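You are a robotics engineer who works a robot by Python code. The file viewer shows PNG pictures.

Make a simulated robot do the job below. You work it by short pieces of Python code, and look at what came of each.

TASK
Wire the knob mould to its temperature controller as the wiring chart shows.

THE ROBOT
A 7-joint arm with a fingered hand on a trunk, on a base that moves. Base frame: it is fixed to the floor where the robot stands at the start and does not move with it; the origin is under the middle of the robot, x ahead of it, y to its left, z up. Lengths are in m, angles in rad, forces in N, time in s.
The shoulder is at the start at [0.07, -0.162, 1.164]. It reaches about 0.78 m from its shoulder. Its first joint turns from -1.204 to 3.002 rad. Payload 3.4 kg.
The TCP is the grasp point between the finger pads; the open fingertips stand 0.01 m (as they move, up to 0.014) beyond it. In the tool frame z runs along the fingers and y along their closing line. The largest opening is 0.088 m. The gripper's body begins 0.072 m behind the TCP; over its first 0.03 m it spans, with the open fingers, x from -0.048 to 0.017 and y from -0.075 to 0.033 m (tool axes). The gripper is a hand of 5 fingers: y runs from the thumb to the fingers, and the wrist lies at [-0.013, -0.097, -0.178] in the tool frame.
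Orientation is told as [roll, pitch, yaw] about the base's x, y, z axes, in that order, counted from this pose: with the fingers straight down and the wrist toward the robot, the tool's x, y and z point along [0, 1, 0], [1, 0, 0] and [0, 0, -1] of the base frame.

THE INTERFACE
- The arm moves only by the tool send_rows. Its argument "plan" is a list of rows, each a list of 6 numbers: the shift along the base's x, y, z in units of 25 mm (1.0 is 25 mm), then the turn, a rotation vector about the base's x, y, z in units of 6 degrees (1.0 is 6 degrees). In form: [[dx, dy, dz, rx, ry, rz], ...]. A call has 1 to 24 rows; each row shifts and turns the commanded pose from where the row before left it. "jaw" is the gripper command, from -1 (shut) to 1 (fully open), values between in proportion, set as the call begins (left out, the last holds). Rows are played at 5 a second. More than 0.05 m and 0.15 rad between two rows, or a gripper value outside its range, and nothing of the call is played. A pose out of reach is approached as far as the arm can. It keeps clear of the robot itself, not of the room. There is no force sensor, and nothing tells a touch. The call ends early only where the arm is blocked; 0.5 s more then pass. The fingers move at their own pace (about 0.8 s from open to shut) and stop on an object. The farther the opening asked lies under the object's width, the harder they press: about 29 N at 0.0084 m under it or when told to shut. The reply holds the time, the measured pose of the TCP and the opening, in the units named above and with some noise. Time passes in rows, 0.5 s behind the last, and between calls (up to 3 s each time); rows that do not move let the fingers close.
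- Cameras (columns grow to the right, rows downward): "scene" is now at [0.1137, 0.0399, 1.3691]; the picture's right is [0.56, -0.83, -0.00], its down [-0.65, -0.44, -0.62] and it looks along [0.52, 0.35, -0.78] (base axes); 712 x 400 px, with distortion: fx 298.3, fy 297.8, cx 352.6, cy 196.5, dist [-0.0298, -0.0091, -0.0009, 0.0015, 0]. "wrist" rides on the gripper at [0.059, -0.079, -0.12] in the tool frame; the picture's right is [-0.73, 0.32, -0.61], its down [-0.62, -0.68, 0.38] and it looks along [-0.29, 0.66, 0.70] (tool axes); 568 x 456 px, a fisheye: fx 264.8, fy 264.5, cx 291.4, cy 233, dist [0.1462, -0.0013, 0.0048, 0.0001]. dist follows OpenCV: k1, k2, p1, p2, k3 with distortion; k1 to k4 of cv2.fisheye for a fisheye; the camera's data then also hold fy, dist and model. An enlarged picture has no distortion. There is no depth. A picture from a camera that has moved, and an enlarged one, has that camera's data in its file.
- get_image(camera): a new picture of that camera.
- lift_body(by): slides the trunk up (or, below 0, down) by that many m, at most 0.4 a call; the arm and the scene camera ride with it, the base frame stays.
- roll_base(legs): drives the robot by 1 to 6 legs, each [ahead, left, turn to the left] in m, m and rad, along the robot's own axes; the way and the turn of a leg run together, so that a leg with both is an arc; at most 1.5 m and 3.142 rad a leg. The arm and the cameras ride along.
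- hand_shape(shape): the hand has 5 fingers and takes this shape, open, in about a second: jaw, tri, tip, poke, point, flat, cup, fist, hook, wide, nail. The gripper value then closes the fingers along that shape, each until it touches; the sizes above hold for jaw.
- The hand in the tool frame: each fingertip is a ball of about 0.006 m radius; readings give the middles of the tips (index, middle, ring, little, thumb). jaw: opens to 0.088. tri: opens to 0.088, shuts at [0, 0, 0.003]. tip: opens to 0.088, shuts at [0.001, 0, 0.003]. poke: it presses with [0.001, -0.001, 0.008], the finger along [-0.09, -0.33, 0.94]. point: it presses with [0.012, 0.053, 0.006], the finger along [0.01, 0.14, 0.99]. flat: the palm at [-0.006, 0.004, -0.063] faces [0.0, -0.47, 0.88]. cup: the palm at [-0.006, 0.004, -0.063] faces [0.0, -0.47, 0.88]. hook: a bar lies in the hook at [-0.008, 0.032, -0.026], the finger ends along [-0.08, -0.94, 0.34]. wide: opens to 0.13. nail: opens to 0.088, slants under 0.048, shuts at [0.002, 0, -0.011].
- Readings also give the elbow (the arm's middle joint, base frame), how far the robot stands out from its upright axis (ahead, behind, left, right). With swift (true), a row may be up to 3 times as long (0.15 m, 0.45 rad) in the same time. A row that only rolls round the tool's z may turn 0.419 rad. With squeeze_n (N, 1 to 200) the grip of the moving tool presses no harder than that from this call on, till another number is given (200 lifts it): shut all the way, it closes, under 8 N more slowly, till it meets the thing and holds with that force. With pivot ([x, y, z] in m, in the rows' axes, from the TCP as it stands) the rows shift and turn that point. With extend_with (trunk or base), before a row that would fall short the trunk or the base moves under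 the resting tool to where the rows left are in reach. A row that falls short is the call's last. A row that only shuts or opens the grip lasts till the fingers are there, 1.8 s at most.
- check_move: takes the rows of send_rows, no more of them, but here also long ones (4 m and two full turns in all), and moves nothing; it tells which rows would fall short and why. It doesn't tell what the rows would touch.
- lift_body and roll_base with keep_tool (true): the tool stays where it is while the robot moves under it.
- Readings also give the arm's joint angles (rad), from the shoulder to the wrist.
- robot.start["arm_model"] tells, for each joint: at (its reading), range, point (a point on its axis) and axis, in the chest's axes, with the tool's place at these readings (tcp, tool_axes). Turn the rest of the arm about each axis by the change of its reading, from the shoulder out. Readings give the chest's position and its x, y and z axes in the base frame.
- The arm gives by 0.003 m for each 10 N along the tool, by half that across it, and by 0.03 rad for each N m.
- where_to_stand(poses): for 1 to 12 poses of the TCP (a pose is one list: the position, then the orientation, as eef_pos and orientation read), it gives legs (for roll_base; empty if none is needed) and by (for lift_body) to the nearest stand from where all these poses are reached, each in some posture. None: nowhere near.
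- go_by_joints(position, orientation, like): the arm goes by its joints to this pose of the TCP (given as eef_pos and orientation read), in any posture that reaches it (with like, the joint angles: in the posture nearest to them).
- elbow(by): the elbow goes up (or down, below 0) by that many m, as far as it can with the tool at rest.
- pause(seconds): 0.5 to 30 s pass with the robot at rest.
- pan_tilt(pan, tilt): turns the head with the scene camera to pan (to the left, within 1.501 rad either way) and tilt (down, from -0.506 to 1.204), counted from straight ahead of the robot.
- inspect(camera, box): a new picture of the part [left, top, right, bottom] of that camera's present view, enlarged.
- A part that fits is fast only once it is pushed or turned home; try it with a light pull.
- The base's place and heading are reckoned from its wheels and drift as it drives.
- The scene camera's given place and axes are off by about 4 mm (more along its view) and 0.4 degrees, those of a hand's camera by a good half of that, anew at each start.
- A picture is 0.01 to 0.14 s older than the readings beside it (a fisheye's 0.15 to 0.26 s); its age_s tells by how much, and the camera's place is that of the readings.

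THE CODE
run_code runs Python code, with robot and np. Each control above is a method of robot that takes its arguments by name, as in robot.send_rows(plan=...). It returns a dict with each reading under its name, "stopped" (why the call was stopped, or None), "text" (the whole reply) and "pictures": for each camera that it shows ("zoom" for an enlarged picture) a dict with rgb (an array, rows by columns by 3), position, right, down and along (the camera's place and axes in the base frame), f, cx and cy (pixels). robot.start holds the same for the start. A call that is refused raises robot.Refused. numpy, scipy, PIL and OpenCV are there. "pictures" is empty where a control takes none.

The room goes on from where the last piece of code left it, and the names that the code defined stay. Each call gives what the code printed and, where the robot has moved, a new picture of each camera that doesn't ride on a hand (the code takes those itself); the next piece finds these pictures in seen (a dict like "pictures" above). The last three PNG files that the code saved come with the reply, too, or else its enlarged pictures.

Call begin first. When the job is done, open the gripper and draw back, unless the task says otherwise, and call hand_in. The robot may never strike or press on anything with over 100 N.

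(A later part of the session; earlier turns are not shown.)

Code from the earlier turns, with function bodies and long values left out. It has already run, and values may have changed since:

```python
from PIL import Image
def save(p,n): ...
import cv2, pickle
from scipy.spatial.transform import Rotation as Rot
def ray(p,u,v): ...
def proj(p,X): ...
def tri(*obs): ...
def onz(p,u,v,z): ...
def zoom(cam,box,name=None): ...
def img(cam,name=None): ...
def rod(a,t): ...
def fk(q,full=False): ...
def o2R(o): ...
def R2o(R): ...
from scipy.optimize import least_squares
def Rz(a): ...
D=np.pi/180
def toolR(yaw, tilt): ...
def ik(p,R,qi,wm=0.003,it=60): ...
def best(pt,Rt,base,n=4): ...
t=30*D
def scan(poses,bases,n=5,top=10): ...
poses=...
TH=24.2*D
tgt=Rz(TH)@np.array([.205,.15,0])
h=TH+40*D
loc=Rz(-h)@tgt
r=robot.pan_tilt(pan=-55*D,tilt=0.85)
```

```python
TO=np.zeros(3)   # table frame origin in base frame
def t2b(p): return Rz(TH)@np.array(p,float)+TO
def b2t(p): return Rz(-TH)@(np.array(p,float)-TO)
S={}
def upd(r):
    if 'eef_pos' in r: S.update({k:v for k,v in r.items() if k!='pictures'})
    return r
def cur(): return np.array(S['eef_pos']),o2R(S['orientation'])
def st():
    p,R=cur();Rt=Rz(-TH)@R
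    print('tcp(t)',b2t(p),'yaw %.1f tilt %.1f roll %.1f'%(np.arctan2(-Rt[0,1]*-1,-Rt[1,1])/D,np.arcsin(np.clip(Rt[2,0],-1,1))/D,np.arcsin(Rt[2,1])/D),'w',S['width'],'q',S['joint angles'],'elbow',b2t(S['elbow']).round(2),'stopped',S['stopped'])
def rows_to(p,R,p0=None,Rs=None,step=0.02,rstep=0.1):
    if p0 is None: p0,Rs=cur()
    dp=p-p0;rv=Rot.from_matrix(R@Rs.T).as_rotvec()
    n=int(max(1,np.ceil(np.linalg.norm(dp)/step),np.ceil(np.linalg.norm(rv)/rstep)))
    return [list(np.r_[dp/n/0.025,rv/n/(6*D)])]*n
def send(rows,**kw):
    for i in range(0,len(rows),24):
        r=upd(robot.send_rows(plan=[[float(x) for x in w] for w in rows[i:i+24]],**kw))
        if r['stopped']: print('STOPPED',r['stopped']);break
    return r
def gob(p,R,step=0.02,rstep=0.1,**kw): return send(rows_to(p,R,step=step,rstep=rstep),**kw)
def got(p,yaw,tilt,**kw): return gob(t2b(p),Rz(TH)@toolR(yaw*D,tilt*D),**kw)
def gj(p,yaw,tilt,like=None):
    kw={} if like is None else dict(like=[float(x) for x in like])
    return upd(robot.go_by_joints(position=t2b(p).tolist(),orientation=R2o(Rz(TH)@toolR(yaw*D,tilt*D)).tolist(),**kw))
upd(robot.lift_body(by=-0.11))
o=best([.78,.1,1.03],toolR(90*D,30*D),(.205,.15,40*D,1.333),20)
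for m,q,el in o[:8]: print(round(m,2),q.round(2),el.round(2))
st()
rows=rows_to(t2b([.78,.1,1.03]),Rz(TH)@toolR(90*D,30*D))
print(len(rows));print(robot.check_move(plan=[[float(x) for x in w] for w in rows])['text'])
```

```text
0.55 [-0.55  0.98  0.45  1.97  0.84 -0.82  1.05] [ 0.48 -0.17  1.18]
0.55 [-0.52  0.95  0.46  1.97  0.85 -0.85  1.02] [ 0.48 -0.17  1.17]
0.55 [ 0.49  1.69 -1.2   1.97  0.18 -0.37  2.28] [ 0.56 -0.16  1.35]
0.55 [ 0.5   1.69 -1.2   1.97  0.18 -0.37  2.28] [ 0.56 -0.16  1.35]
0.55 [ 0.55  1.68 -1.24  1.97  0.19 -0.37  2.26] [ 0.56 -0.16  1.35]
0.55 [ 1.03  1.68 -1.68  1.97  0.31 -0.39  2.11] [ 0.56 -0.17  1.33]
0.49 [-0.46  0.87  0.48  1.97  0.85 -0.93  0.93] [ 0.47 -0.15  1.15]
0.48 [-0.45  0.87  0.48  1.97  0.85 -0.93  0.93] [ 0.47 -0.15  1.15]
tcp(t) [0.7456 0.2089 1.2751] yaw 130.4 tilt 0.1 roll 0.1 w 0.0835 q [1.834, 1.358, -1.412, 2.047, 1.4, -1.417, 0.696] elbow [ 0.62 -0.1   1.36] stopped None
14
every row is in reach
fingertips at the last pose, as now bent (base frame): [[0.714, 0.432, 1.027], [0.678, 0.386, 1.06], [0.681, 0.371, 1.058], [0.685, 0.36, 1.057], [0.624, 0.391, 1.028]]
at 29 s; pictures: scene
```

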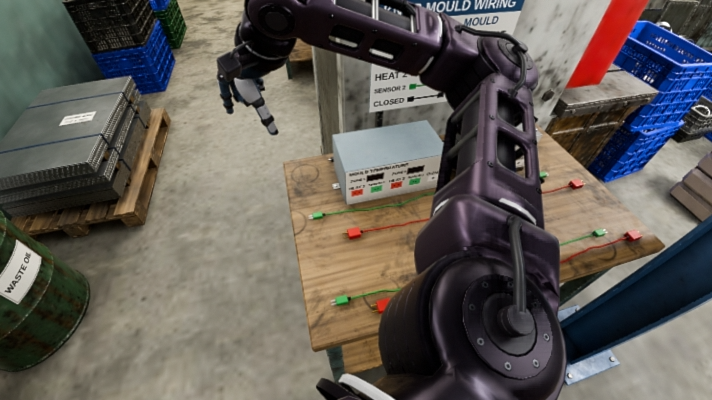

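```python
got([.78,.1,1.03],90,30,jaw=0.1);st()
robot.pan_tilt(pan=-42*D,tilt=0.85)
W1=img('wrist','w.png')
```

```text
tcp(t) [0.7804 0.0994 1.0287] yaw 90.3 tilt 30.3 roll -0.3 w 0.0474 q [1.396, 1.688, -1.998, 1.976, 0.419, -0.421, 1.967] elbow [ 0.55 -0.18  1.32] stopped None
at 34 s; pictures: scene, w.png
```

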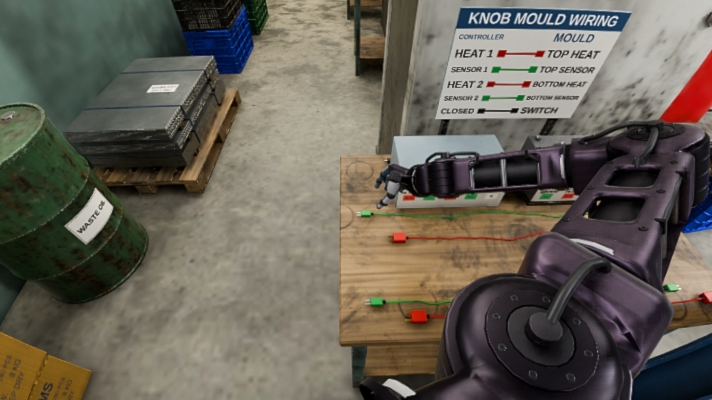

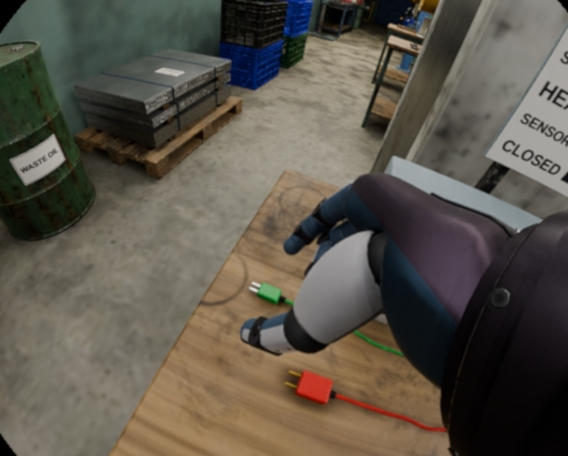

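```python
def chk(p,yaw,tilt,via=()):
    rows=[];p0,Rs=cur()
    for (pp,y,tt) in list(via)+[(p,yaw,tilt)]:
        pb,Rb=t2b(pp),Rz(TH)@toolR(y*D,tt*D)
        rows+=rows_to(pb,Rb,p0,Rs,step=0.05,rstep=0.25);p0,Rs=pb,Rb
    print(robot.check_move(plan=[[float(x) for x in w] for w in rows])['text'].split('fingertips')[0])
chk([.86,-.178,.895],0,30,via=[([.76,-.178,.98],0,30)])
chk([.86,0,.895],0,30,via=[([.76,0,.98],0,30)])
def wz(P,half=0.04,name=None,cam='wrist',ref=None):
    # zoom about base-frame point P
    ref=ref or img(cam)
    u,v=proj(ref,P)[0];dist=np.linalg.norm(P-ref['position']);h=ref['f']*half/dist
    H,W=ref['rgb'].shape[:2];hw=h*W/H
    box=[max(0,u-hw),max(0,v-h),min(W,u+hw),min(H,v+h)]
    z=zoom(cam,box,name);z['tcp']=cur();return z
got([.80,.06,.95],90,30);st()
W2=img('wrist','w.png')
G1=zoom('wrist',[150,160,290,270],'z0.png')
print({k:(v if k!='rgb' else v.shape) for k,v in G1.items()})
```

```text
would fall short: row 8, 9, 10 (row 8: joint 3, 7 at its end (1 is at the shoulder); short by 0.025 m and 0.0 rad; another posture of the arm reaches the last pose; with extend_with the robot looks for a place from which the rows are in reach)

would fall short: row 5, 6, 7, 8, 9 (row 5: joint 6, 7 at its end (1 is at the shoulder); short by 0.004 m and 0.052 rad; another posture of the arm reaches the last pose; with extend_with the robot looks for a place from which the rows are in reach)

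tcp(t) [0.7984 0.0612 0.9507] yaw 89.7 tilt 29.9 roll 0.1 w 0.0474 q [1.354, 1.534, -2.26, 1.679, -0.529, -0.269, 2.965] elbow [ 0.58 -0.14  1.31] stopped None
{'position': array([0.6344, 0.3427, 1.084 ]), 'right': array([ 0.6735, -0.7203,  0.1662]), 'down': array([-0.4793, -0.5967, -0.6436]), 'along': array([ 0.5627,  0.3538, -0.7471]), 'f': 999.5, 'cx': 573.2, 'cy': 357.9, 'age_s': 0.234, 'rgb': (568, 568, 3)}
at 36 s; pictures: scene, w.png, z0.png
```

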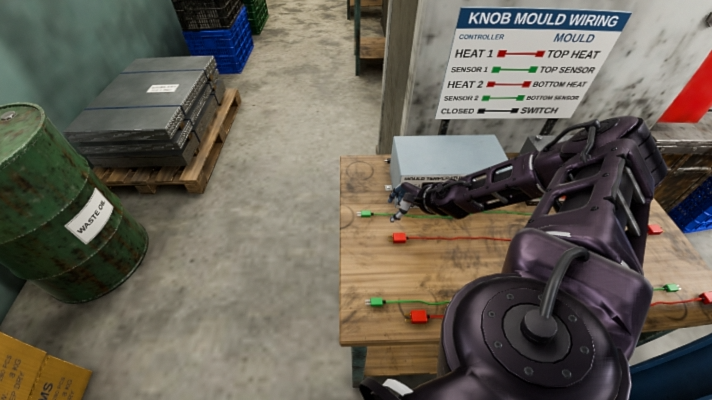

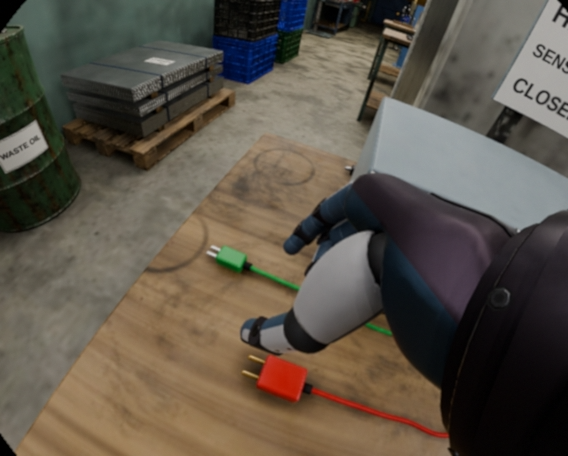

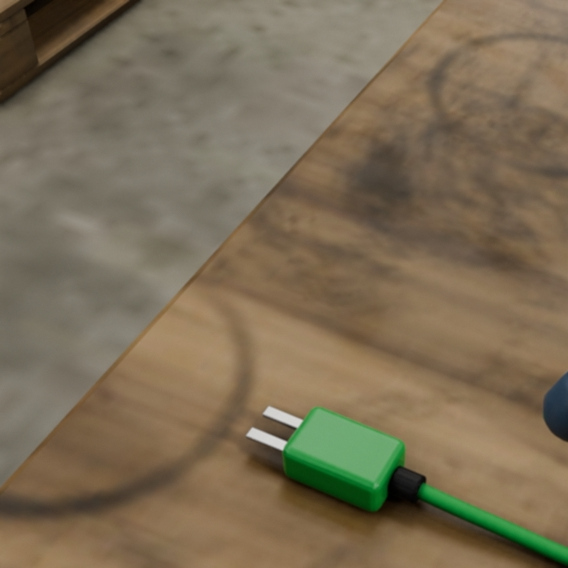

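```python
G1['tcp']=cur();R1=zoom('wrist',[225,335,335,425]);R1['tcp']=cur()
got([.79,.06,1.0],90,30);st()
upd(robot.elbow(by=-0.22));st()
chk([.86,-.178,.895],0,30,via=[([.76,-.178,.98],0,30)])
chk([.86,0,.895],0,30,via=[([.76,0,.98],0,30)])
chk([.85,.12,.86],90,30)
```

```text
tcp(t) [0.7907 0.06   0.9995] yaw 90.2 tilt 29.7 roll 0.1 w 0.0474 q [1.304, 1.686, -2.03, 1.836, 0.155, -0.255, 2.206] elbow [ 0.55 -0.18  1.32] stopped None
tcp(t) [0.7906 0.06   0.9999] yaw 90.2 tilt 29.7 roll 0.1 w 0.0474 q [1.604, 1.752, -2.218, 1.871, 0.532, -0.3, 1.775] elbow [ 0.53 -0.19  1.3 ] stopped None
would fall short: row 9, 10 (row 9: joint 3, 7 at its end (1 is at the shoulder); short by 0.044 m and 0.0 rad; another posture of the arm reaches the last pose; with extend_with the robot looks for a place from which the rows are in reach)

would fall short: row 6, 7, 8, 9, 10 (row 6: joint 6, 7 at its end (1 is at the shoulder); short by 0.01 m and 0.227 rad; another posture of the arm reaches the last pose; with extend_with the robot looks for a place from which the rows are in reach)

every row is in reach
at 39 s; pictures: scene, 056_zoom.png
```

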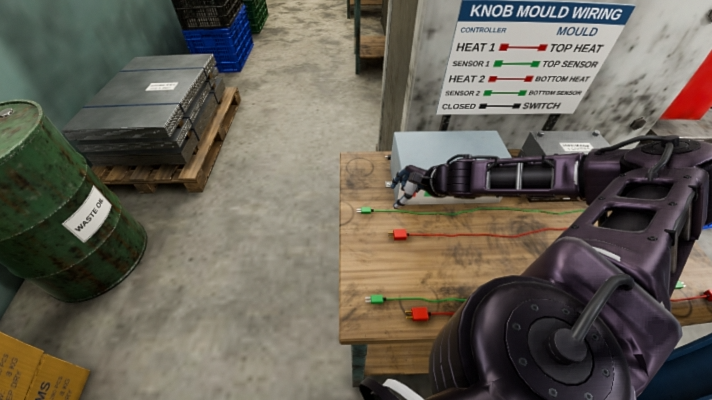

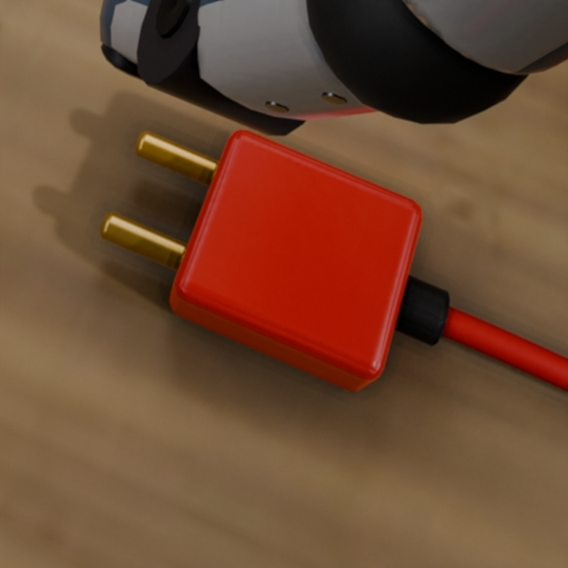

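```python
got([.78,.08,1.06],80,30);st();print(S['chest position'])
def basenow():
    x,y,h=S['robot x, y, heading'];c=b2t(S['chest position']);ax=np.array(S['chest axes'])[0]
    return (c[0],c[1],np.arctan2(ax[1],ax[0])-TH,c[2])
def sols(p,yaw,tilt,n=25,base=None):
    o=best(p,toolR(yaw*D,tilt*D),base or basenow(),n);seenq=[]
    for m,q,el in o:
        if any(np.abs(q-s).max()<.4 for s in seenq): continue
        seenq.append(q);print('  ',round(m,2),q.round(2),el.round(2))
print(basenow());sols([.78,.08,1.06],80,30);print();sols([.78,.0,1.04],45,30)
```

```text
tcp(t) [0.7794 0.0791 1.0598] yaw 79.9 tilt 30.1 roll 0.1 w 0.0474 q [1.642, 1.826, -2.044, 2.121, 0.588, -0.681, 1.857] elbow [ 0.52 -0.2   1.3 ] stopped None
[0.1264, 0.2141, 1.3156]
(np.float64(0.20305650422965604), np.float64(0.14347064539490886), np.float64(0.7040547296019848), np.float64(1.3156))
   0.41 [ 0.89  1.79 -1.44  2.11  0.44 -0.58  2.14] [ 0.54 -0.19  1.34]
   0.39 [-0.6   0.99  0.61  2.11 -2.39  1.03 -1.85] [ 0.48 -0.18  1.17]
   0.34 [-0.54  0.94  0.61  2.11  0.75 -1.07  1.23] [ 0.48 -0.17  1.16]
   0.28 [-0.59  2.28 -0.61  2.11  2.58  0.65  0.57] [ 0.61 -0.04  1.46]
   0.21 [ 1.12  1.78 -1.62  2.11 -2.65  0.6  -1.09] [ 0.53 -0.19  1.33]
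   0.21 [ 1.97  0.29  2.28  2.11 -0.74 -1.2  -1.72] [0.64 0.16 1.41]

   0.33 [ 1.23  1.8  -1.82  2.18  0.35 -1.07  2.6 ] [ 0.53 -0.19  1.32]
   0.27 [ 0.74  1.79 -1.42  2.18  0.32 -1.03  2.73] [ 0.54 -0.18  1.35]
   0.24 [ 1.55  0.05  2.08  2.18 -0.37 -1.17 -0.99] [0.62 0.24 1.3 ]
   0.08 [1.67 0.12 2.16 2.18 2.78 1.12 2.  ] [0.63 0.22 1.33]
   0.08 [-0.76  0.99  0.61  2.18 -2.78  1.29 -1.16] [ 0.46 -0.2   1.19]
   0.05 [-0.59  0.84  0.61  2.18  0.33 -1.36  1.77] [ 0.45 -0.17  1.14]
   0.03 [ 0.53  1.8  -1.25  2.18 -2.83  1.01 -0.35] [ 0.55 -0.18  1.36]
at 41 s; pictures: scene
```

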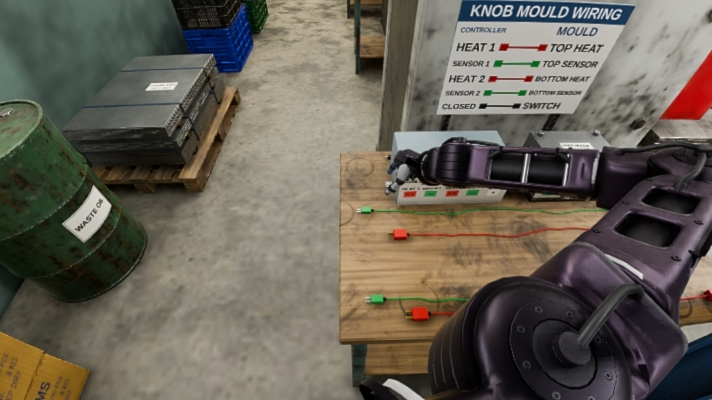

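```python
def simj(qa,qb,base=None):
    u,v,h,zc=base or basenow()
    for s in np.linspace(0,1,9):
        p,R,ps,ax=fk(qa+(qb-qa)*s,True)
        print(round(s,2),*[(Rz(h)@x+[u,v,zc]).round(2) for x in (p,ps[5],ps[3])])
qa=np.array(S['joint angles'])
simj(qa,np.array([-0.54,0.94,0.61,2.11,0.75,-1.07,1.23]))
# path-following margin for elbow-down family
def follow(q,path,base,wm=0):
    u,v,h,zc=base;out=[]
    for (p,y,tt) in path:
        pb=Rz(-h)@(np.array(p)-[u,v,zc]);R=Rz(-h)@toolR(y*D,tt*D)
        q,e,m=ik(pb,R,q,it=14);out.append((q.copy(),e,m))
    return out
def lin(a,b,n): return [(np.array(a[0])+(np.array(b[0])-a[0])*s,a[1]+(b[1]-a[1])*s,a[2]+(b[2]-a[2])*s) for s in np.linspace(0,1,n+1)[1:]]
res=[]
for vb in (.15,.25,.35):
  for hd in (0,15,30,45):
    for zc in (1.15,1.25,1.35):
        base=(.205,vb,hd*D,zc)
        A=([.85,.12,.86],90,30);B=([.80,.08,.94],90,30);C=([.80,-.178,.94],0,30);E=([.86,-.178,.895],0,30)
        bm=None
        for m,q,el in best(A[0],toolR(90*D,30*D),base,8):
            o=follow(q,lin(A,B,2)+lin(B,C,6)+lin(C,E,2),base)
            mm=min(min(x[2] if x[1]<2e-3 else -1 for x in o),m)
            if bm is None or mm>bm[0]: bm=(mm,q,o[-1][0])
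        if bm: res.append((round(bm[0],2),vb,hd,zc,bm[1].round(2),bm[2].round(2)))
res.sort(key=lambda r:-r[0])
for r in res[:12]: print(r)
```

```text
0.0 [0.78 0.08 1.06] [ 0.66 -0.    1.21] [ 0.52 -0.2   1.3 ]
0.12 [0.79 0.11 1.09] [0.68 0.03 1.23] [ 0.55 -0.18  1.32]
0.25 [0.79 0.16 1.1 ] [0.68 0.07 1.24] [ 0.57 -0.16  1.31]
0.38 [0.78 0.21 1.11] [0.68 0.11 1.25] [ 0.59 -0.14  1.29]
0.5 [0.77 0.24 1.1 ] [0.68 0.13 1.24] [ 0.6  -0.12  1.26]
0.62 [0.77 0.25 1.1 ] [0.68 0.13 1.24] [ 0.59 -0.12  1.23]
0.75 [0.77 0.22 1.09] [0.68 0.11 1.23] [ 0.56 -0.13  1.19]
0.88 [0.78 0.17 1.08] [0.68 0.06 1.21] [ 0.53 -0.15  1.17]
1.0 [0.78 0.08 1.06] [ 0.67 -0.    1.21] [ 0.48 -0.17  1.16]
(np.float64(0.46), 0.25, 45, 1.35, array([-0.01,  0.59,  0.7 ,  0.86,  1.22, -0.78, -0.37]), array([ 0.16,  0.75,  1.26,  0.5 , -0.5 , -0.57,  1.53]))
(np.float64(0.44), 0.35, 45, 1.15, array([-0.14,  1.85, -1.18,  1.29, -2.05, -0.6 , -1.47]), array([-0.11,  1.73, -1.41,  0.78, -0.92,  0.24, -1.35]))
(np.float64(0.41), 0.35, 30, 1.25, array([ 0.86,  1.33, -1.69,  1.01,  0.18,  0.36,  2.15]), array([ 0.78,  1.25, -1.63,  0.45,  1.35, -0.46,  2.  ]))
(np.float64(0.4), 0.25, 30, 1.35, array([ 0.25,  0.63,  0.09,  0.8 ,  1.33, -0.64, -0.26]), array([ 0.42,  0.64,  0.77,  0.54, -0.52, -0.65,  1.68]))
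(np.float64(0.39), 0.35, 30, 1.15, array([ 0.91,  1.55, -1.45,  1.31,  2.47, -0.37, -0.2 ]), array([ 0.93,  1.55, -1.44,  0.88,  1.05, -0.74,  2.06]))
(np.float64(0.34), 0.15, 45, 1.35, array([ 0.07,  0.44,  0.6 ,  1.06,  0.88, -0.75, -0.06]), array([ 0.26,  0.42,  1.25,  1.01, -0.62, -0.81,  1.48]))
(np.float64(0.33), 0.35, 15, 1.15, array([ 0.93,  1.17, -1.14,  1.21,  1.83, -0.59,  0.19]), array([ 0.97,  1.16, -0.98,  0.82,  0.67, -0.97,  1.88]))
(np.float64(0.32), 0.15, 15, 1.35, array([ 0.58,  0.16,  0.13,  0.67,  0.73, -0.65, -0.19]), array([ 0.61,  0.2 ,  0.6 ,  0.76, -0.86, -0.82,  1.77]))
(np.float64(0.3), 0.25, 45, 1.15, array([ 1.27,  1.8 , -1.89,  1.57,  1.96, -0.16,  0.42]), array([ 1.46,  1.92, -1.94,  1.31,  0.82, -0.94,  2.37]))
(np.float64(0.28), 0.25, 30, 1.25, array([ 1.16,  1.26, -1.98,  1.28,  0.82,  0.06,  1.6 ]), array([ 0.88,  1.4 , -1.58,  1.09,  0.75, -0.83,  2.62]))
(np.float64(0.26), 0.15, 45, 1.15, array([ 1.07,  1.65, -1.63,  1.72, -2.36,  0.3 , -1.46]), array([ 0.52,  1.85, -1.27,  1.59, -2.26,  1.01, -0.31]))
(np.float64(0.25), 0.15, 30, 1.15, array([1.72, 0.03, 2.3 , 1.63, 2.35, 1.12, 1.74]), array([1.85, 0.32, 2.26, 1.55, 2.45, 0.09, 2.57]))
at 41 s; pictures: none, as the robot has not moved
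```

```python
def base_to(u,v,hd,keep=False,first='move'):
    x,y,h=S['robot x, y, heading'];tb=t2b([u,v,0]);dh=(hd*D+TH-h+np.pi)%(2*np.pi)-np.pi
    d=tb-[x,y,0]
    if first=='move':
        loc=Rz(-h)@d;legs=[[loc[0],loc[1],0],[0,0,dh]]
    else:
        loc=Rz(-h-dh)@d;legs=[[0,0,dh],[loc[0],loc[1],0]]
    legs=[[float(a) for a in l] for l in legs if np.abs(l).max()>0.008]
    r=upd(robot.roll_base(legs=legs,**({'keep_tool':True} if keep else {})))
    x,y,h=S['robot x, y, heading'];print('base',b2t([x,y,0])[:2],round((h-TH)/D,1),r['stopped'])
base_to(.205,.33,20);st()
upd(robot.lift_body(by=-0.1,keep_tool=True));st()
robot.pan_tilt(pan=-45*D,tilt=0.7)
chk([.86,-.178,.895],0,30,via=[([.80,-.178,.96],0,30)])
chk([.85,.12,.86],90,30,via=[([.80,.12,.96],90,30)])
```

```text
base [0.2089 0.3291] 19.6 None
tcp(t) [0.7232 0.0638 1.0591] yaw 59.3 tilt 30.2 roll -0.1 w 0.0474 q [1.642, 1.826, -2.044, 2.119, 0.59, -0.679, 1.854] elbow [ 0.38 -0.1   1.3 ] stopped None
tcp(t) [0.7238 0.0625 1.059 ] yaw 59.3 tilt 30.2 roll -0.1 w 0.0474 q [1.663, 1.89, -1.665, 2.194, 1.014, -0.939, 1.536] elbow [ 0.36 -0.11  1.2 ] stopped None
every row is in reach

every row is in reach
at 47 s; pictures: scene
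```

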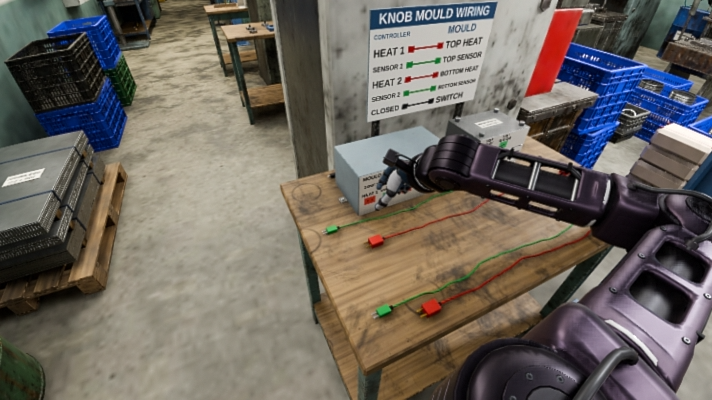

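```python
got([.76,-.178,.96],0,30,jaw=-0.3);st()
def shot(name=None):
    p=img('wrist',name);p['tcp']=cur();return p
V1=shot('w.png')
```

```text
tcp(t) [ 0.7586 -0.1783  0.957 ] yaw -0.2 tilt 30.1 roll 0.1 w 0.0296 q [1.55, 1.716, -1.915, 1.564, 0.686, -1.04, 2.353] elbow [ 0.41 -0.09  1.2 ] stopped None
at 50 s; pictures: scene, w.png
```

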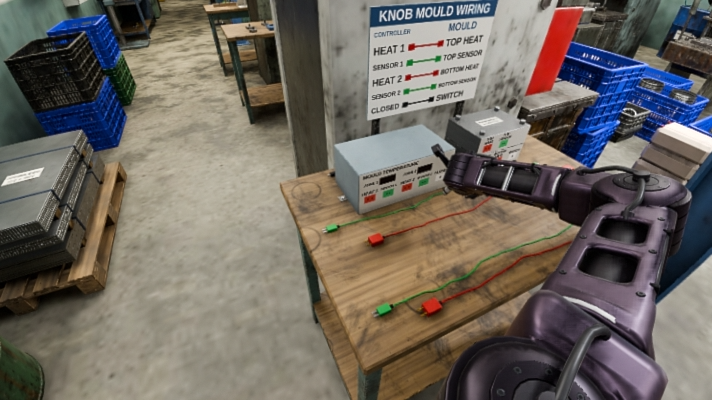

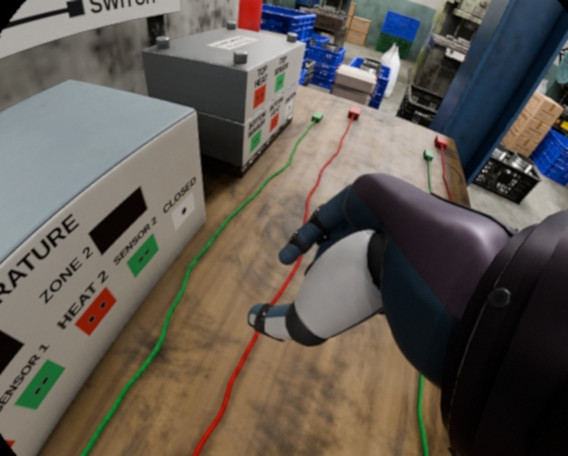

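```python
SK={}
for n,uv in dict(S1=(40,384),H2=(96,311),S2=(144,256),CL=(183,211)).items():
    SK[n]=b2t(onz(V1,*uv,0.895));print(n,SK[n])
def rect(p,O,ea,eb,ha,hb,res=0.0001):
    # orthographic view of plane through O; picture right=ea, down=eb
    a=np.arange(-ha,ha+res/2,res);b=np.arange(-hb,hb+res/2,res);Aa,Bb=np.meshgrid(a,b)
    X=O+Aa[...,None]*ea+Bb[...,None]*eb
    uv=proj(p,X.reshape(-1,3)).reshape(len(b),len(a),2).astype(np.float32)
    return cv2.remap(p['rgb'],uv[...,0],uv[...,1],cv2.INTER_CUBIC),X
def axes(): return Rz(TH)@np.array([1.,0,0]),Rz(TH)@np.array([0,1.,0]),np.array([0,0,1.])
def sockz(n,ref,half=0.025): return wz(t2b(SK[n]),half,ref=ref)
obs={n:[] for n in ['H1','S1','H2','S2','CL']}
ims=[]
for n in ['S1','H2','S2','CL']:
    z=sockz(n,V1);obs[n].append(z);U,V,Z=axes();ims.append(rect(z,t2b(SK[n]),-V,-Z,.022,.016)[0])
Image.fromarray(np.vstack([np.hstack(ims[:2]),np.hstack(ims[2:])])).save('r.png');save(obs['S2'][0],'z0.png');save(obs['H2'][0],'z1.png')
```

```text
S1 [ 0.8877 -0.0628  0.895 ]
H2 [ 0.8869 -0.1264  0.895 ]
S2 [ 0.8847 -0.1859  0.895 ]
CL [ 0.885  -0.2478  0.895 ]
at 50 s; pictures: r.png, z0.png, z1.png
```

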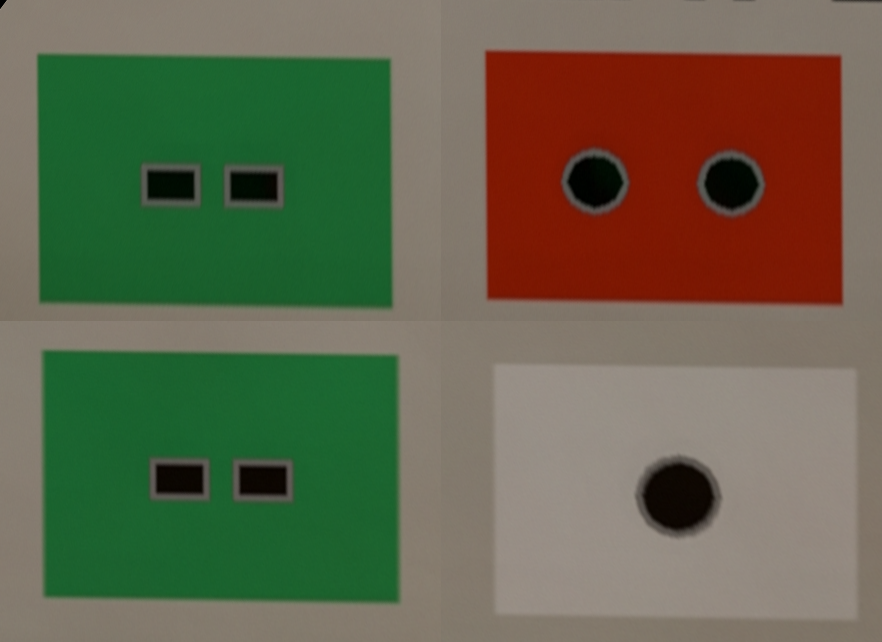

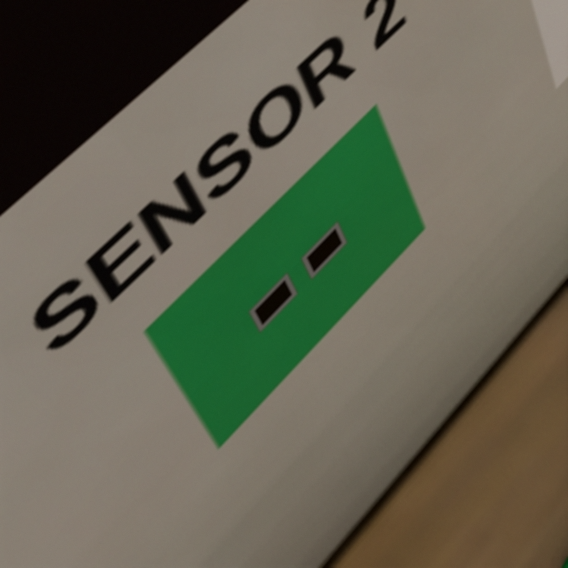

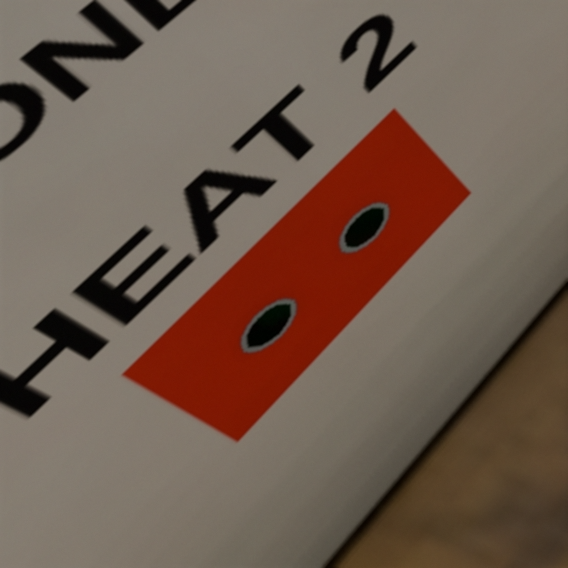

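```python
def patch(z,n,half=(.024,.018),show=None):
    U,V,Z=axes();res=1e-4
    im,X=rect(z,t2b(SK[n]),-V,-Z,*half,res);f=cv2.GaussianBlur(im.astype(np.float32),(0,0),1.0)
    if n in('CL','SW'): s=f.mean(2)
    elif n[0]=='H' or n[1]=='H': s=f[...,0]-f[...,1]
    else: s=f[...,1]-f[...,0]
    H,W=s.shape
    ins=np.median(s[H//2-80:H//2+80,W//2-130:W//2+130]);ring=np.r_[s[5,:],s[-5,:],s[:,5],s[:,-5]];outs=np.median(ring)
    m=(s>(ins+outs)/2).astype(np.uint8)
    cs,_=cv2.findContours(m,cv2.RETR_EXTERNAL,cv2.CHAIN_APPROX_NONE)
    if not cs: return None
    c=max(cs,key=cv2.contourArea);ar=cv2.contourArea(c)
    x,y,w,h=cv2.boundingRect(c)
    if not(.7*86000<ar<1.3*86000) or x<2 or y<2 or x+w>W-2 or y+h>H-2: return None
    c=c[:,0,:].astype(float);cx,cy=x+w/2,y+h/2
    def side(sel,ax,sg):
        q=c[sel];o=1-ax
        pp=np.polyfit(q[:,o],q[:,ax]+.5*sg,1);rs=np.abs(np.polyval(pp,q[:,o])-q[:,ax]-.5*sg)
        return pp,np.percentile(rs,95)
    mx=np.abs(c[:,0]-cx)<.4*w;my=np.abs(c[:,1]-cy)<.36*h
    (Tt,e1),(Bt,e2),(L,e3),(Rr,e4)=side(mx&(c[:,1]<cy),1,-1),side(mx&(c[:,1]>cy),1,1),side(my&(c[:,0]<cx),0,-1),side(my&(c[:,0]>cx),0,1)
    if max(e1,e2,e3,e4)>3: return None
    out=[]
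    for hh,vv in((Tt,L),(Tt,Rr),(Bt,Rr),(Bt,L)):
        xx=(vv[0]*hh[1]+vv[1])/(1-vv[0]*hh[0]);yy=hh[0]*xx+hh[1]
        out.append(X[0,0]+xx*res*(-V)+yy*res*(-Z))
    return proj(z,np.array(out))
SK['H1']=np.array([.8885,-.004,.895])
views=[]
def grab(names,ref=None):
    ref=ref or shot();vw=[]
    for n in names:
        u,v=proj(ref,t2b(SK[n]))[0]
        if not(25<u<543 and 25<v<431): continue
        z=sockz(n,ref,0.024);c=patch(z,n)
        if c is not None: vw.append((n,z,c))
    print([w[0] for w in vw]);return vw
CN=['H1','S1','H2','S2','CL']
views.append(grab(CN))
for p,y,tt in [([.80,-.178,.93],0,30),([.78,-.10,.93],15,30),([.76,-.03,.96],30,40),([.78,-.05,.93],30,20),([.76,.03,.95],45,35),([.72,-.1,1.0],30,30)]:
    got(p,y,tt);st();robot.pause(seconds=0.5);views.append(grab(CN))
shot('w.png')
```

```text
['S1', 'H2', 'S2', 'CL']
tcp(t) [ 0.8024 -0.1776  0.9332] yaw 0.2 tilt 30.1 roll -0.1 w 0.0296 q [1.491, 1.538, -1.967, 1.333, 0.749, -0.92, 2.388] elbow [ 0.47 -0.08  1.2 ] stopped None
['H2', 'S2', 'CL']
tcp(t) [ 0.7778 -0.1     0.9299] yaw 15.1 tilt 29.9 roll -0.1 w 0.0296 q [1.457, 1.653, -1.936, 1.686, 0.576, -0.927, 2.405] elbow [ 0.43 -0.09  1.2 ] stopped None
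['H1', 'S1', 'H2', 'S2', 'CL']
tcp(t) [ 0.7601 -0.0289  0.9598] yaw 30.0 tilt 39.9 roll 0.1 w 0.0296 q [1.471, 1.798, -1.929, 1.967, 0.351, -0.787, 2.484] elbow [ 0.39 -0.11  1.2 ] stopped None
['H1', 'S1', 'H2', 'S2', 'CL']
tcp(t) [ 0.7818 -0.0504  0.9304] yaw 30.2 tilt 19.8 roll -0.0 w 0.0296 q [1.41, 1.604, -1.841, 1.728, 0.693, -0.953, 2.066] elbow [ 0.45 -0.09  1.21] stopped None
['S1', 'H2', 'S2', 'CL']
tcp(t) [0.7591 0.0301 0.9504] yaw 44.9 tilt 35.3 roll -0.2 w 0.0296 q [1.384, 1.73, -1.881, 1.998, 0.38, -0.695, 2.318] elbow [ 0.41 -0.1   1.21] stopped None
['H1', 'S1', 'CL']
tcp(t) [ 0.7182 -0.1003  0.9983] yaw 29.8 tilt 29.9 roll 0.1 w 0.0296 q [1.314, 1.972, -1.651, 1.923, 0.752, -0.768, 1.983] elbow [ 0.34 -0.11  1.23] stopped None
['H1', 'S1', 'H2', 'S2', 'CL']
at 62 s; pictures: scene, w.png
```

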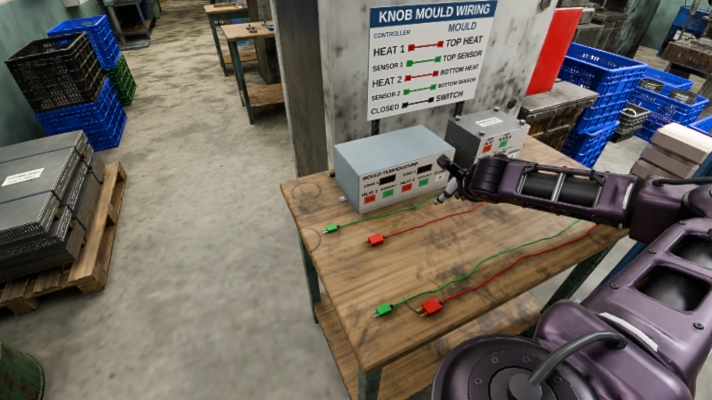

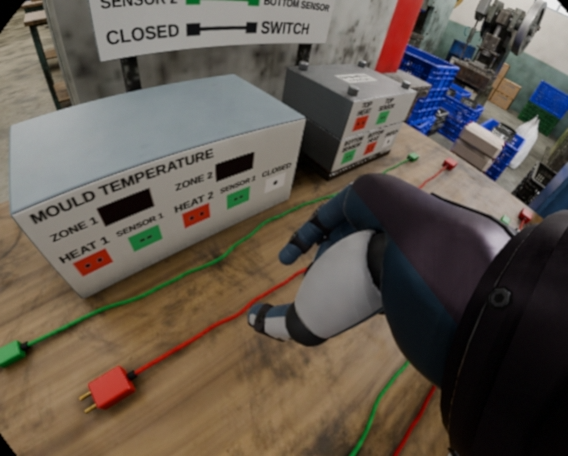

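```python
def camRT(z): return np.array([z['right'],z['down'],z['along']]).T,np.array(z['position'])
def orth(R):
    u,s,vt=np.linalg.svd(R);return u@vt
def fixcam(z,m):
    R,p=camRT(z);R=orth(R);p2=p+R@m[:3];R2=R@Rot.from_rotvec(m[3:6]).as_matrix()
    o=dict(z);o.update(position=p2,right=R2[:,0],down=R2[:,1],along=R2[:,2]);return o
def corners(c,yaw,w,h):
    e=Rz(yaw)@np.array([0,1.,0]);ez=np.array([0,0,1.])
    return np.array([c+e*w/2+ez*h/2,c-e*w/2+ez*h/2,c-e*w/2-ez*h/2,c+e*w/2-ez*h/2])
def unpack(x):
    m=x[:6];yaw,u0,z0,w,h=x[6:11];vs=x[11:16];pv=x[16:].reshape(-1,6)
    C={n:Rz(yaw)@np.array([u0,vs[i],z0]) for i,n in enumerate(CN)}
    return m,yaw,C,w,h,pv
def resid(x):
    m,yaw,C,w,h,pv=unpack(x);r=[]
    for i,vw in enumerate(views):
        for n,z,c in vw:
            zz=fixcam(z,m+pv[i]);r+=list(((proj(zz,corners(C[n],yaw,w,h))-c)/z['f']/0.0005).ravel())
    r+=list((pv/[.0005,.0005,.0005,.002,.002,.002]).ravel())
    r+=list(m/[.003,.003,.003,.005,.005,.005])
    return np.array(r)
x0=np.r_[np.zeros(6),TH,.886,.895,.035,.025,[SK[n][1] for n in CN],np.zeros(6*len(views))]
so=least_squares(resid,x0,x_scale=1e-3);m,yaw,C,w,h,pv=unpack(so.x)
print('mount',m,'yaw',yaw/D,so.x[7:16]);print(pv*1000);print(np.sqrt((so.fun[:-48]**2).mean()))
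print(np.sqrt(np.diag(np.linalg.inv(so.jac.T@so.jac)))[:16]*1000)
```

```text
mount [ 0.0033 -0.0018  0.0001 -0.0037 -0.0023 -0.0015] yaw 24.127099078758043 [ 0.8809  0.8997  0.0348  0.0246 -0.0013 -0.0605 -0.1235 -0.1824 -0.2434]
[[ 0.5269  0.0124 -1.4438 -0.932  -6.3952 -9.6323]
 [ 0.0894 -0.6212  0.6101  1.685   1.4438  1.8127]
 [-0.6307  0.2262  0.0795  1.7435  1.9166  1.9539]
 [ 0.1754  0.3098 -0.168  -0.8647  1.8282  1.3443]
 [ 0.1298 -0.0893  0.235  -0.538  -0.0758  1.1359]
 [ 0.0127  0.19    0.0007 -0.8848  0.254   1.8196]
 [-0.2131 -0.0788  0.6894 -0.8028  0.6622  1.3271]]
0.4324769825899716
[1.2348 1.5599 1.6233 1.3234 2.4126 2.7349 3.5781 1.8058 2.0207 0.1702 0.128  2.298  2.2394 2.2242 2.2534 2.3267]
at 62 s; pictures: none, as the robot has not moved
```

```python
views=views[1:]
x0=np.r_[so.x[:16],np.zeros(6*len(views))]
so=least_squares(resid,x0,x_scale=1e-3);m,yaw,C,w,h,pv=unpack(so.x)
print('mount',m,'yaw',yaw/D,so.x[7:16]);print(pv*1000);print(np.sqrt((so.fun[:-42]**2).mean()))
MOUNT=m.copy();PW,PH=w,h;TH=yaw
for n in CN: SK[n]=b2t(C[n])
def settle(): upd(robot.pause(seconds=0.6))
def wzz(Pt,half=0.035,name=None,ref=None):
    ref=ref or shot()
    return fixcam(wz(t2b(Pt),half,name,ref=ref),MOUNT)
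ref=fixcam(shot(),MOUNT)
PG=b2t(onz(ref,10,354,.862));PR=b2t(onz(ref,111,387,.866));print(PG,PR)
gv=[];rv=[]
for p,y,tt in [([.76,.06,.94],75,35),([.80,.04,.93],90,25),([.74,-.02,.92],90,30)]:
    got(p,y,tt,jaw=0.2);settle();st();ref=shot()
    gv.append(wzz(PG,.04,ref=ref));rv.append(wzz(PR,.04,ref=ref))
Image.fromarray(np.hstack([z['rgb'] for z in gv])).save('z0.png');Image.fromarray(np.hstack([z['rgb'] for z in rv])).save('z1.png')
```

```text
mount [ 0.0017 -0.0018 -0.0003 -0.0022 -0.0015  0.0003] yaw 24.174747433578936 [ 0.8821  0.8998  0.0348  0.0246 -0.0006 -0.0599 -0.123  -0.1821 -0.2432]
[[ 0.3285 -0.4347 -0.0049  1.1547  0.4152  0.1003]
 [-0.4392  0.2517 -0.3454  1.1305  0.5709  0.2104]
 [ 0.1352  0.3839 -0.1995 -1.1555  0.7556 -0.3873]
 [ 0.1168 -0.2599  0.0056 -0.151  -0.8494  0.0596]
 [-0.0157  0.0857  0.1623 -0.5929 -0.9489  0.1717]
 [-0.0795 -0.0757  0.3722 -0.7458 -0.1914 -0.1066]]
0.3900094595102972
[0.8567 0.1215 0.862 ] [0.7699 0.036  0.866 ]
tcp(t) [0.7621 0.0601 0.9403] yaw 75.2 tilt 34.9 roll -0.1 w 0.0529 q [0.981, 1.686, -1.522, 1.775, 1.274, -0.18, 1.14] elbow [ 0.42 -0.09  1.22] stopped None
tcp(t) [0.7989 0.0409 0.9308] yaw 90.2 tilt 25.3 roll 0.2 w 0.0531 q [1.004, 1.536, -1.428, 1.452, 2.037, -0.436, 0.072] elbow [ 0.46 -0.08  1.2 ] stopped None
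tcp(t) [ 0.7399 -0.0206  0.9194] yaw 89.8 tilt 29.9 roll 0.1 w 0.0531 q [0.967, 1.686, -1.602, 1.419, 2.812, -0.456, -0.656] elbow [ 0.43 -0.09  1.21] stopped None
at 68 s; pictures: scene, z0.png, z1.png
```

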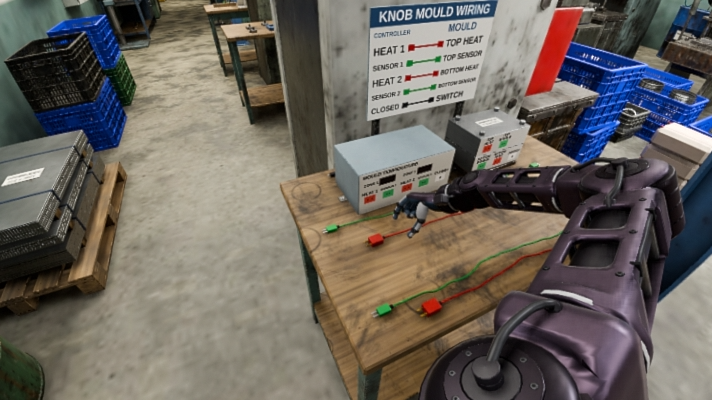

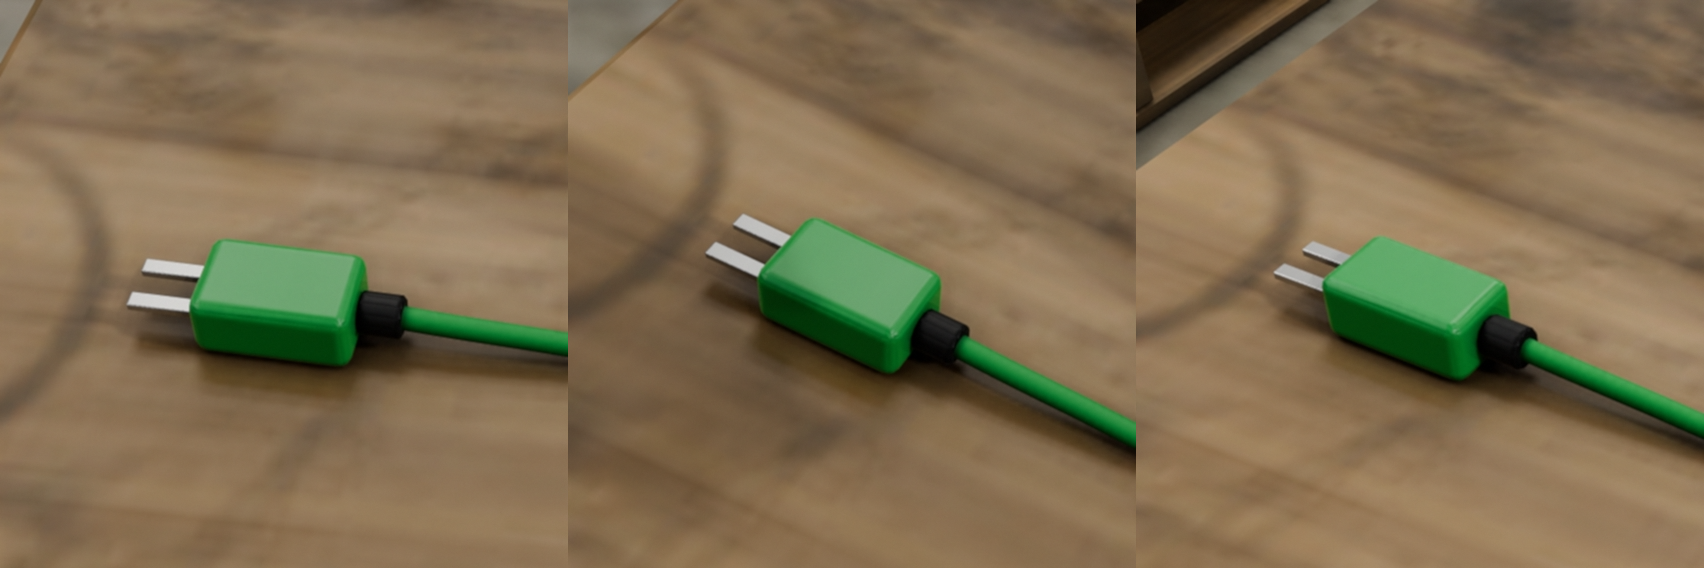

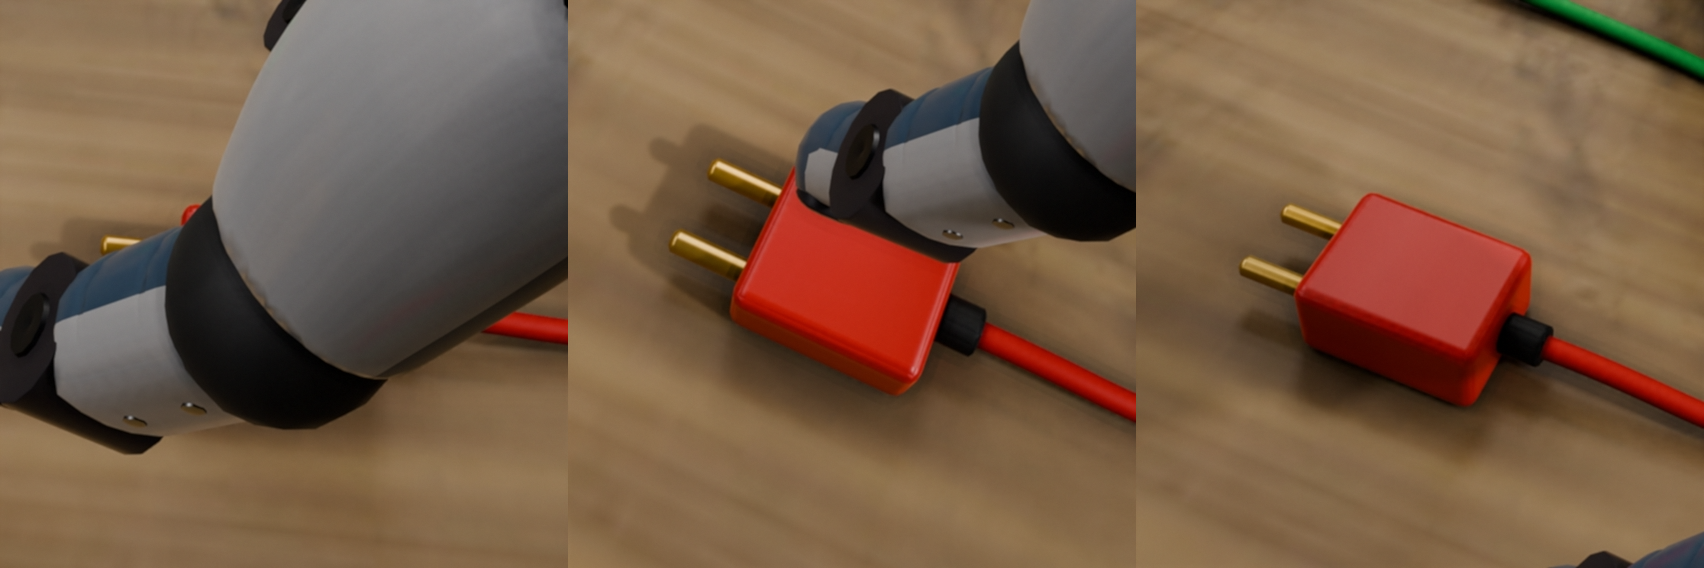

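```python
from scipy.spatial import ConvexHull
from scipy.ndimage import map_coordinates
def fib(n):
    i=np.arange(n)+.5;ph=np.arccos(1-2*i/n);th=np.pi*(1+5**.5)*i
    return np.c_[np.cos(th)*np.sin(ph),np.sin(th)*np.sin(ph),np.cos(ph)]
SPH=np.r_[fib(500),np.eye(3)+1e-6,-np.eye(3)+1e-6]
CIR=np.c_[np.zeros(32),np.cos(np.arange(32)*np.pi/16),np.sin(np.arange(32)*np.pi/16)]
BOX=np.array([[a,b,c] for a in(-1,1) for b in(-1,1) for c in(-1,1)],float)
DIM={'g':dict(L=.029,W=.021,H=.014,r=.002,Lp=.012,s=.0083,pw=.004,pt=.001,Lb=.008,rb=.004),
     'r':dict(L=.036,W=.031,H=.022,r=.002,Lp=.014,s=.0135,pw=.004,pt=.004,Lb=.008,rb=.004),
     'k':dict(L=.03,W=.014,H=.014,r=.002,Lp=.012,s=0,pw=.005,pt=.005,Lb=.008,rb=.004)}
def prims(kind,d):
    out=[('body',np.sign(SPH)*(np.array([d['L'],d['W'],d['H']])/2-d['r'])+SPH*d['r']+[-d['L']/2,0,0])]
    for sg in ((1,-1) if kind!='k' else (0,)):
        if kind=='g': out.append(('pin',BOX*[d['Lp']/2,d['pw']/2,d['pt']/2]+[d['Lp']/2,sg*d['s']/2,0]))
        else:
            rr=d['pw']/2;out.append(('pin',np.r_[CIR*rr,CIR*rr+[d['Lp']-.0007,0,0],CIR*(rr-.0007)+[d['Lp'],0,0]]+[0,sg*d['s']/2,0]))
    out.append(('boot',np.r_[CIR*d['rb']+[-d['L'],0,0],CIR*d['rb']+[-d['L']-d['Lb']+.0005,0,0],CIR*(d['rb']-.0005)+[-d['L']-d['Lb'],0,0]]))
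    return out
def cls(c,kind,part):
    R,G,B=c[...,0],c[...,1],c[...,2]
    if part=='boot' or (kind=='k' and part=='body'): return (np.max(c,-1)<(55 if part=='boot' else 75))&(np.max(c,-1)-np.min(c,-1)<16)
    if part=='body': return (G-np.maximum(R,B))/(G+10)>.17 if kind=='g' else (R-np.maximum(G,B))/(R+10)>.48
    if kind=='r': return ((G-B)/(G+10)>.5)&(G>.55*R)&(R>G)
    return (B>.88*R)&(G<1.12*R)&(B<1.15*R)&(R>75)
def samples(z,kind,d,p,R,sp=5):
    pr=prims(kind,d);H=[];out=[]
    for part,Q in pr:
        uv=proj(z,Q@R.T+p);H.append((uv,ConvexHull(uv)))
    for i,(part,Q) in enumerate(pr):
        uv,h=H[i];v=h.vertices;acc=0
        for a,b in zip(v,np.roll(v,-1)):
            e=uv[b]-uv[a];l=np.linalg.norm(e);n=np.array([e[1],-e[0]])/(l+1e-9);s_=sp if part!='pin' else sp*.6
            while acc<l:
                f=acc/l;q=uv[a]+e*f;acc+=s_
                if any(j!=i and (H[j][1].equations@np.r_[q,1]).max()<3 for j in range(len(pr))): continue
                out.append((i,a,b,f,q,n,part))
            acc-=l
    return out
def edges(z,kind,sm,k):
    if 'fl' not in z: z['fl']=cv2.GaussianBlur(z['rgb'].astype(np.float32),(0,0),0.8)
    im=z['fl'];ts=np.arange(-k-4,k+4.01,.5);out=[]
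    if not sm: return out
    Q=np.array([s[4] for s in sm]);N=np.array([s[5] for s in sm]);X=Q[:,None]+ts[None,:,None]*N[:,None]
    Cc=np.stack([map_coordinates(im[...,c],[X[...,1],X[...,0]],order=1,mode='nearest') for c in range(3)],-1)
    G=np.linalg.norm(np.gradient(Cc,axis=1),axis=2)
    ok=(X.min((1,2))>0)&(X[...,0].max(1)<im.shape[1])&(X[...,1].max(1)<im.shape[0])
    for s,c,g,o in zip(sm,Cc,G,ok):
        if not o: continue
        m=cls(c,kind,s[6]);j=np.arange(8,len(ts)-8)
        good=j[m[j-6]&~m[j+6]&(g[j]>=g[j-1])&(g[j]>=g[j+1])&(g[j]>1.2)]
        if not len(good): continue
        b=good[np.argmax(g[good]/(1+(ts[good]/k)**2))];den=g[b-1]-2*g[b]+g[b+1]
        out.append((s,s[4]+s[5]*(ts[b]+(.25*(g[b-1]-g[b+1])/den if den<-1e-6 else 0))))
    return out
def fitplug(zs,kind,p,R,free=(),prior=None,ks=(25,14,8,4,3,3),shift=False,d=None):
    d=dict(d or DIM[kind]);off=np.zeros((len(zs),2))
    for k in ks:
        E=[]
        for z,o in zip(zs,off):
            z['cx0']=z.get('cx0',z['cx']);z['cy0']=z.get('cy0',z['cy']);z['cx']=z['cx0']+o[0];z['cy']=z['cy0']+o[1]
            e=edges(z,kind,samples(z,kind,d,p,R),k)
            E.append((np.array([s[0][:3] for s in e],int).reshape(-1,3),np.array([s[0][3] for s in e]),np.array([s[0][5] for s in e]).reshape(-1,2),np.array([s[1] for s in e]).reshape(-1,2)))
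        def un(x):
            dd=dict(d);dd.update({n:d[n]+x[6+i] for i,n in enumerate(free)})
            return p+x[:3],Rot.from_rotvec(x[3:6]).as_matrix()@R,dd,(x[6+len(free):].reshape(-1,2)*1e4 if shift else np.zeros((len(zs),2)))
        def f(x):
            pp,RR,dd,oo=un(x);pr=prims(kind,dd);st_=np.cumsum([0]+[len(q[1]) for q in pr]);Q=np.vstack([q[1] for q in pr]);r=[]
            for z,(I,F,N,T),o,o0 in zip(zs,E,oo,off):
                if not len(F): continue
                X=Q[st_[I[:,0]]+I[:,1]]*(1-F[:,None])+Q[st_[I[:,0]]+I[:,2]]*F[:,None]
                e=((proj(z,X@RR.T+pp)+o-T)*N).sum(1);c=max(1,k/3)
                r.append(np.sign(e)*np.sqrt(np.log1p((e/c)**2))*.5)
                if shift: r.append((o+o0)/(z['f']*.002))
            if prior: r.append(prior(pp,RR))
            r.append(x[6:6+len(free)]/.003);r.append(x[:6]/[.02,.02,.02,.5,.5,.5])
            return np.concatenate(r)
        so=least_squares(f,np.zeros(6+len(free)+(2*len(zs) if shift else 0)),x_scale=1e-3,diff_step=None,max_nfev=25)
        p,R,d,oo=un(so.x);off=off+oo
    for z,o in zip(zs,off): z['cx']=z['cx0']+o[0];z['cy']=z['cy0']+o[1]
    sd=np.sqrt(np.diag(np.linalg.inv(so.jac.T@so.jac)))
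    return p,R,d,dict(n=[len(e[1]) for e in E],rms=round(float(np.sqrt((so.fun**2).mean())*2),2),sd=(sd[:6+len(free)]*1000).round(2),off=off.round(1),E=E)
def overlay(z,kind,p,R,d=None,E=None):
    im=z['rgb'].copy()
    for s in samples(z,kind,d or DIM[kind],p,R,3): cv2.circle(im,tuple(int(a*16) for a in s[4]),10,(255,0,255),-1,cv2.LINE_AA,4)
    if E is not None:
        for t_ in E[3]: cv2.circle(im,tuple(int(a*16) for a in t_),10,(0,255,255),-1,cv2.LINE_AA,4)
    return im
def ypr(R): return (Rot.from_matrix(Rz(-TH)@R).as_euler('ZYX')/D).round(1)
def flat(pp,RR): return np.array([RR[2,0]/.02,RR[2,1]/.02])
G1f=fixcam(G1,MOUNT);R1f=fixcam(R1,MOUNT)
tipg,e=tri((gv[0],135,284),(gv[1],151,236),(gv[2],154,260));bg,e2=tri((gv[0],404,318),(gv[1],393,346),(gv[2],393,350));print(b2t(tipg),e,b2t(bg),e2)
a=(tipg-bg);print(np.linalg.norm(a));Rg=Rz(np.arctan2(a[1],a[0]));pg=tipg-Rg[:,0]*.012
pg,Rg,dg,inf=fitplug(gv,'g',pg,Rg,free=list(DIM['g']),shift=True,prior=flat);print(b2t(pg),ypr(Rg),{k:round(v*1000,2) for k,v in dg.items()},{k:v for k,v in inf.items() if k!='E'})
Image.fromarray(np.hstack([overlay(z,'g',pg,Rg,dg,E)[150:450,80:480] for z,E in zip(gv,inf['E'])])).resize((1800,450)).save('z0.png')
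```

```text
[0.8544 0.1477 0.8625] [0.0004, 0.0005, 0.0003] [0.8545 0.1001 0.8614] [0.0007, 0.0006, 0.0002]
0.047594367387835755
[0.8555 0.1359 0.8619] [87.9 -0.5  0.1] {'L': np.float64(27.75), 'W': np.float64(17.84), 'H': np.float64(13.32), 'r': np.float64(2.92), 'Lp': np.float64(11.85), 's': np.float64(7.93), 'pw': np.float64(2.59), 'pt': np.float64(0.6), 'Lb': np.float64(7.75), 'rb': np.float64(4.12)} {'n': [180, 174, 149], 'rms': 0.49, 'sd': array([ 0.81,  1.26,  1.52,  8.7 , 14.61,  7.07,  0.32,  0.32,  0.33,  0.39,  0.22,  0.13,  0.27,  0.34,  0.23,  0.11]), 'off': array([[ 0.2,  3.4],
       [ 2.1, -1.8],
       [-2.2, -1. ]])}
at 68 s; pictures: z0.png
```

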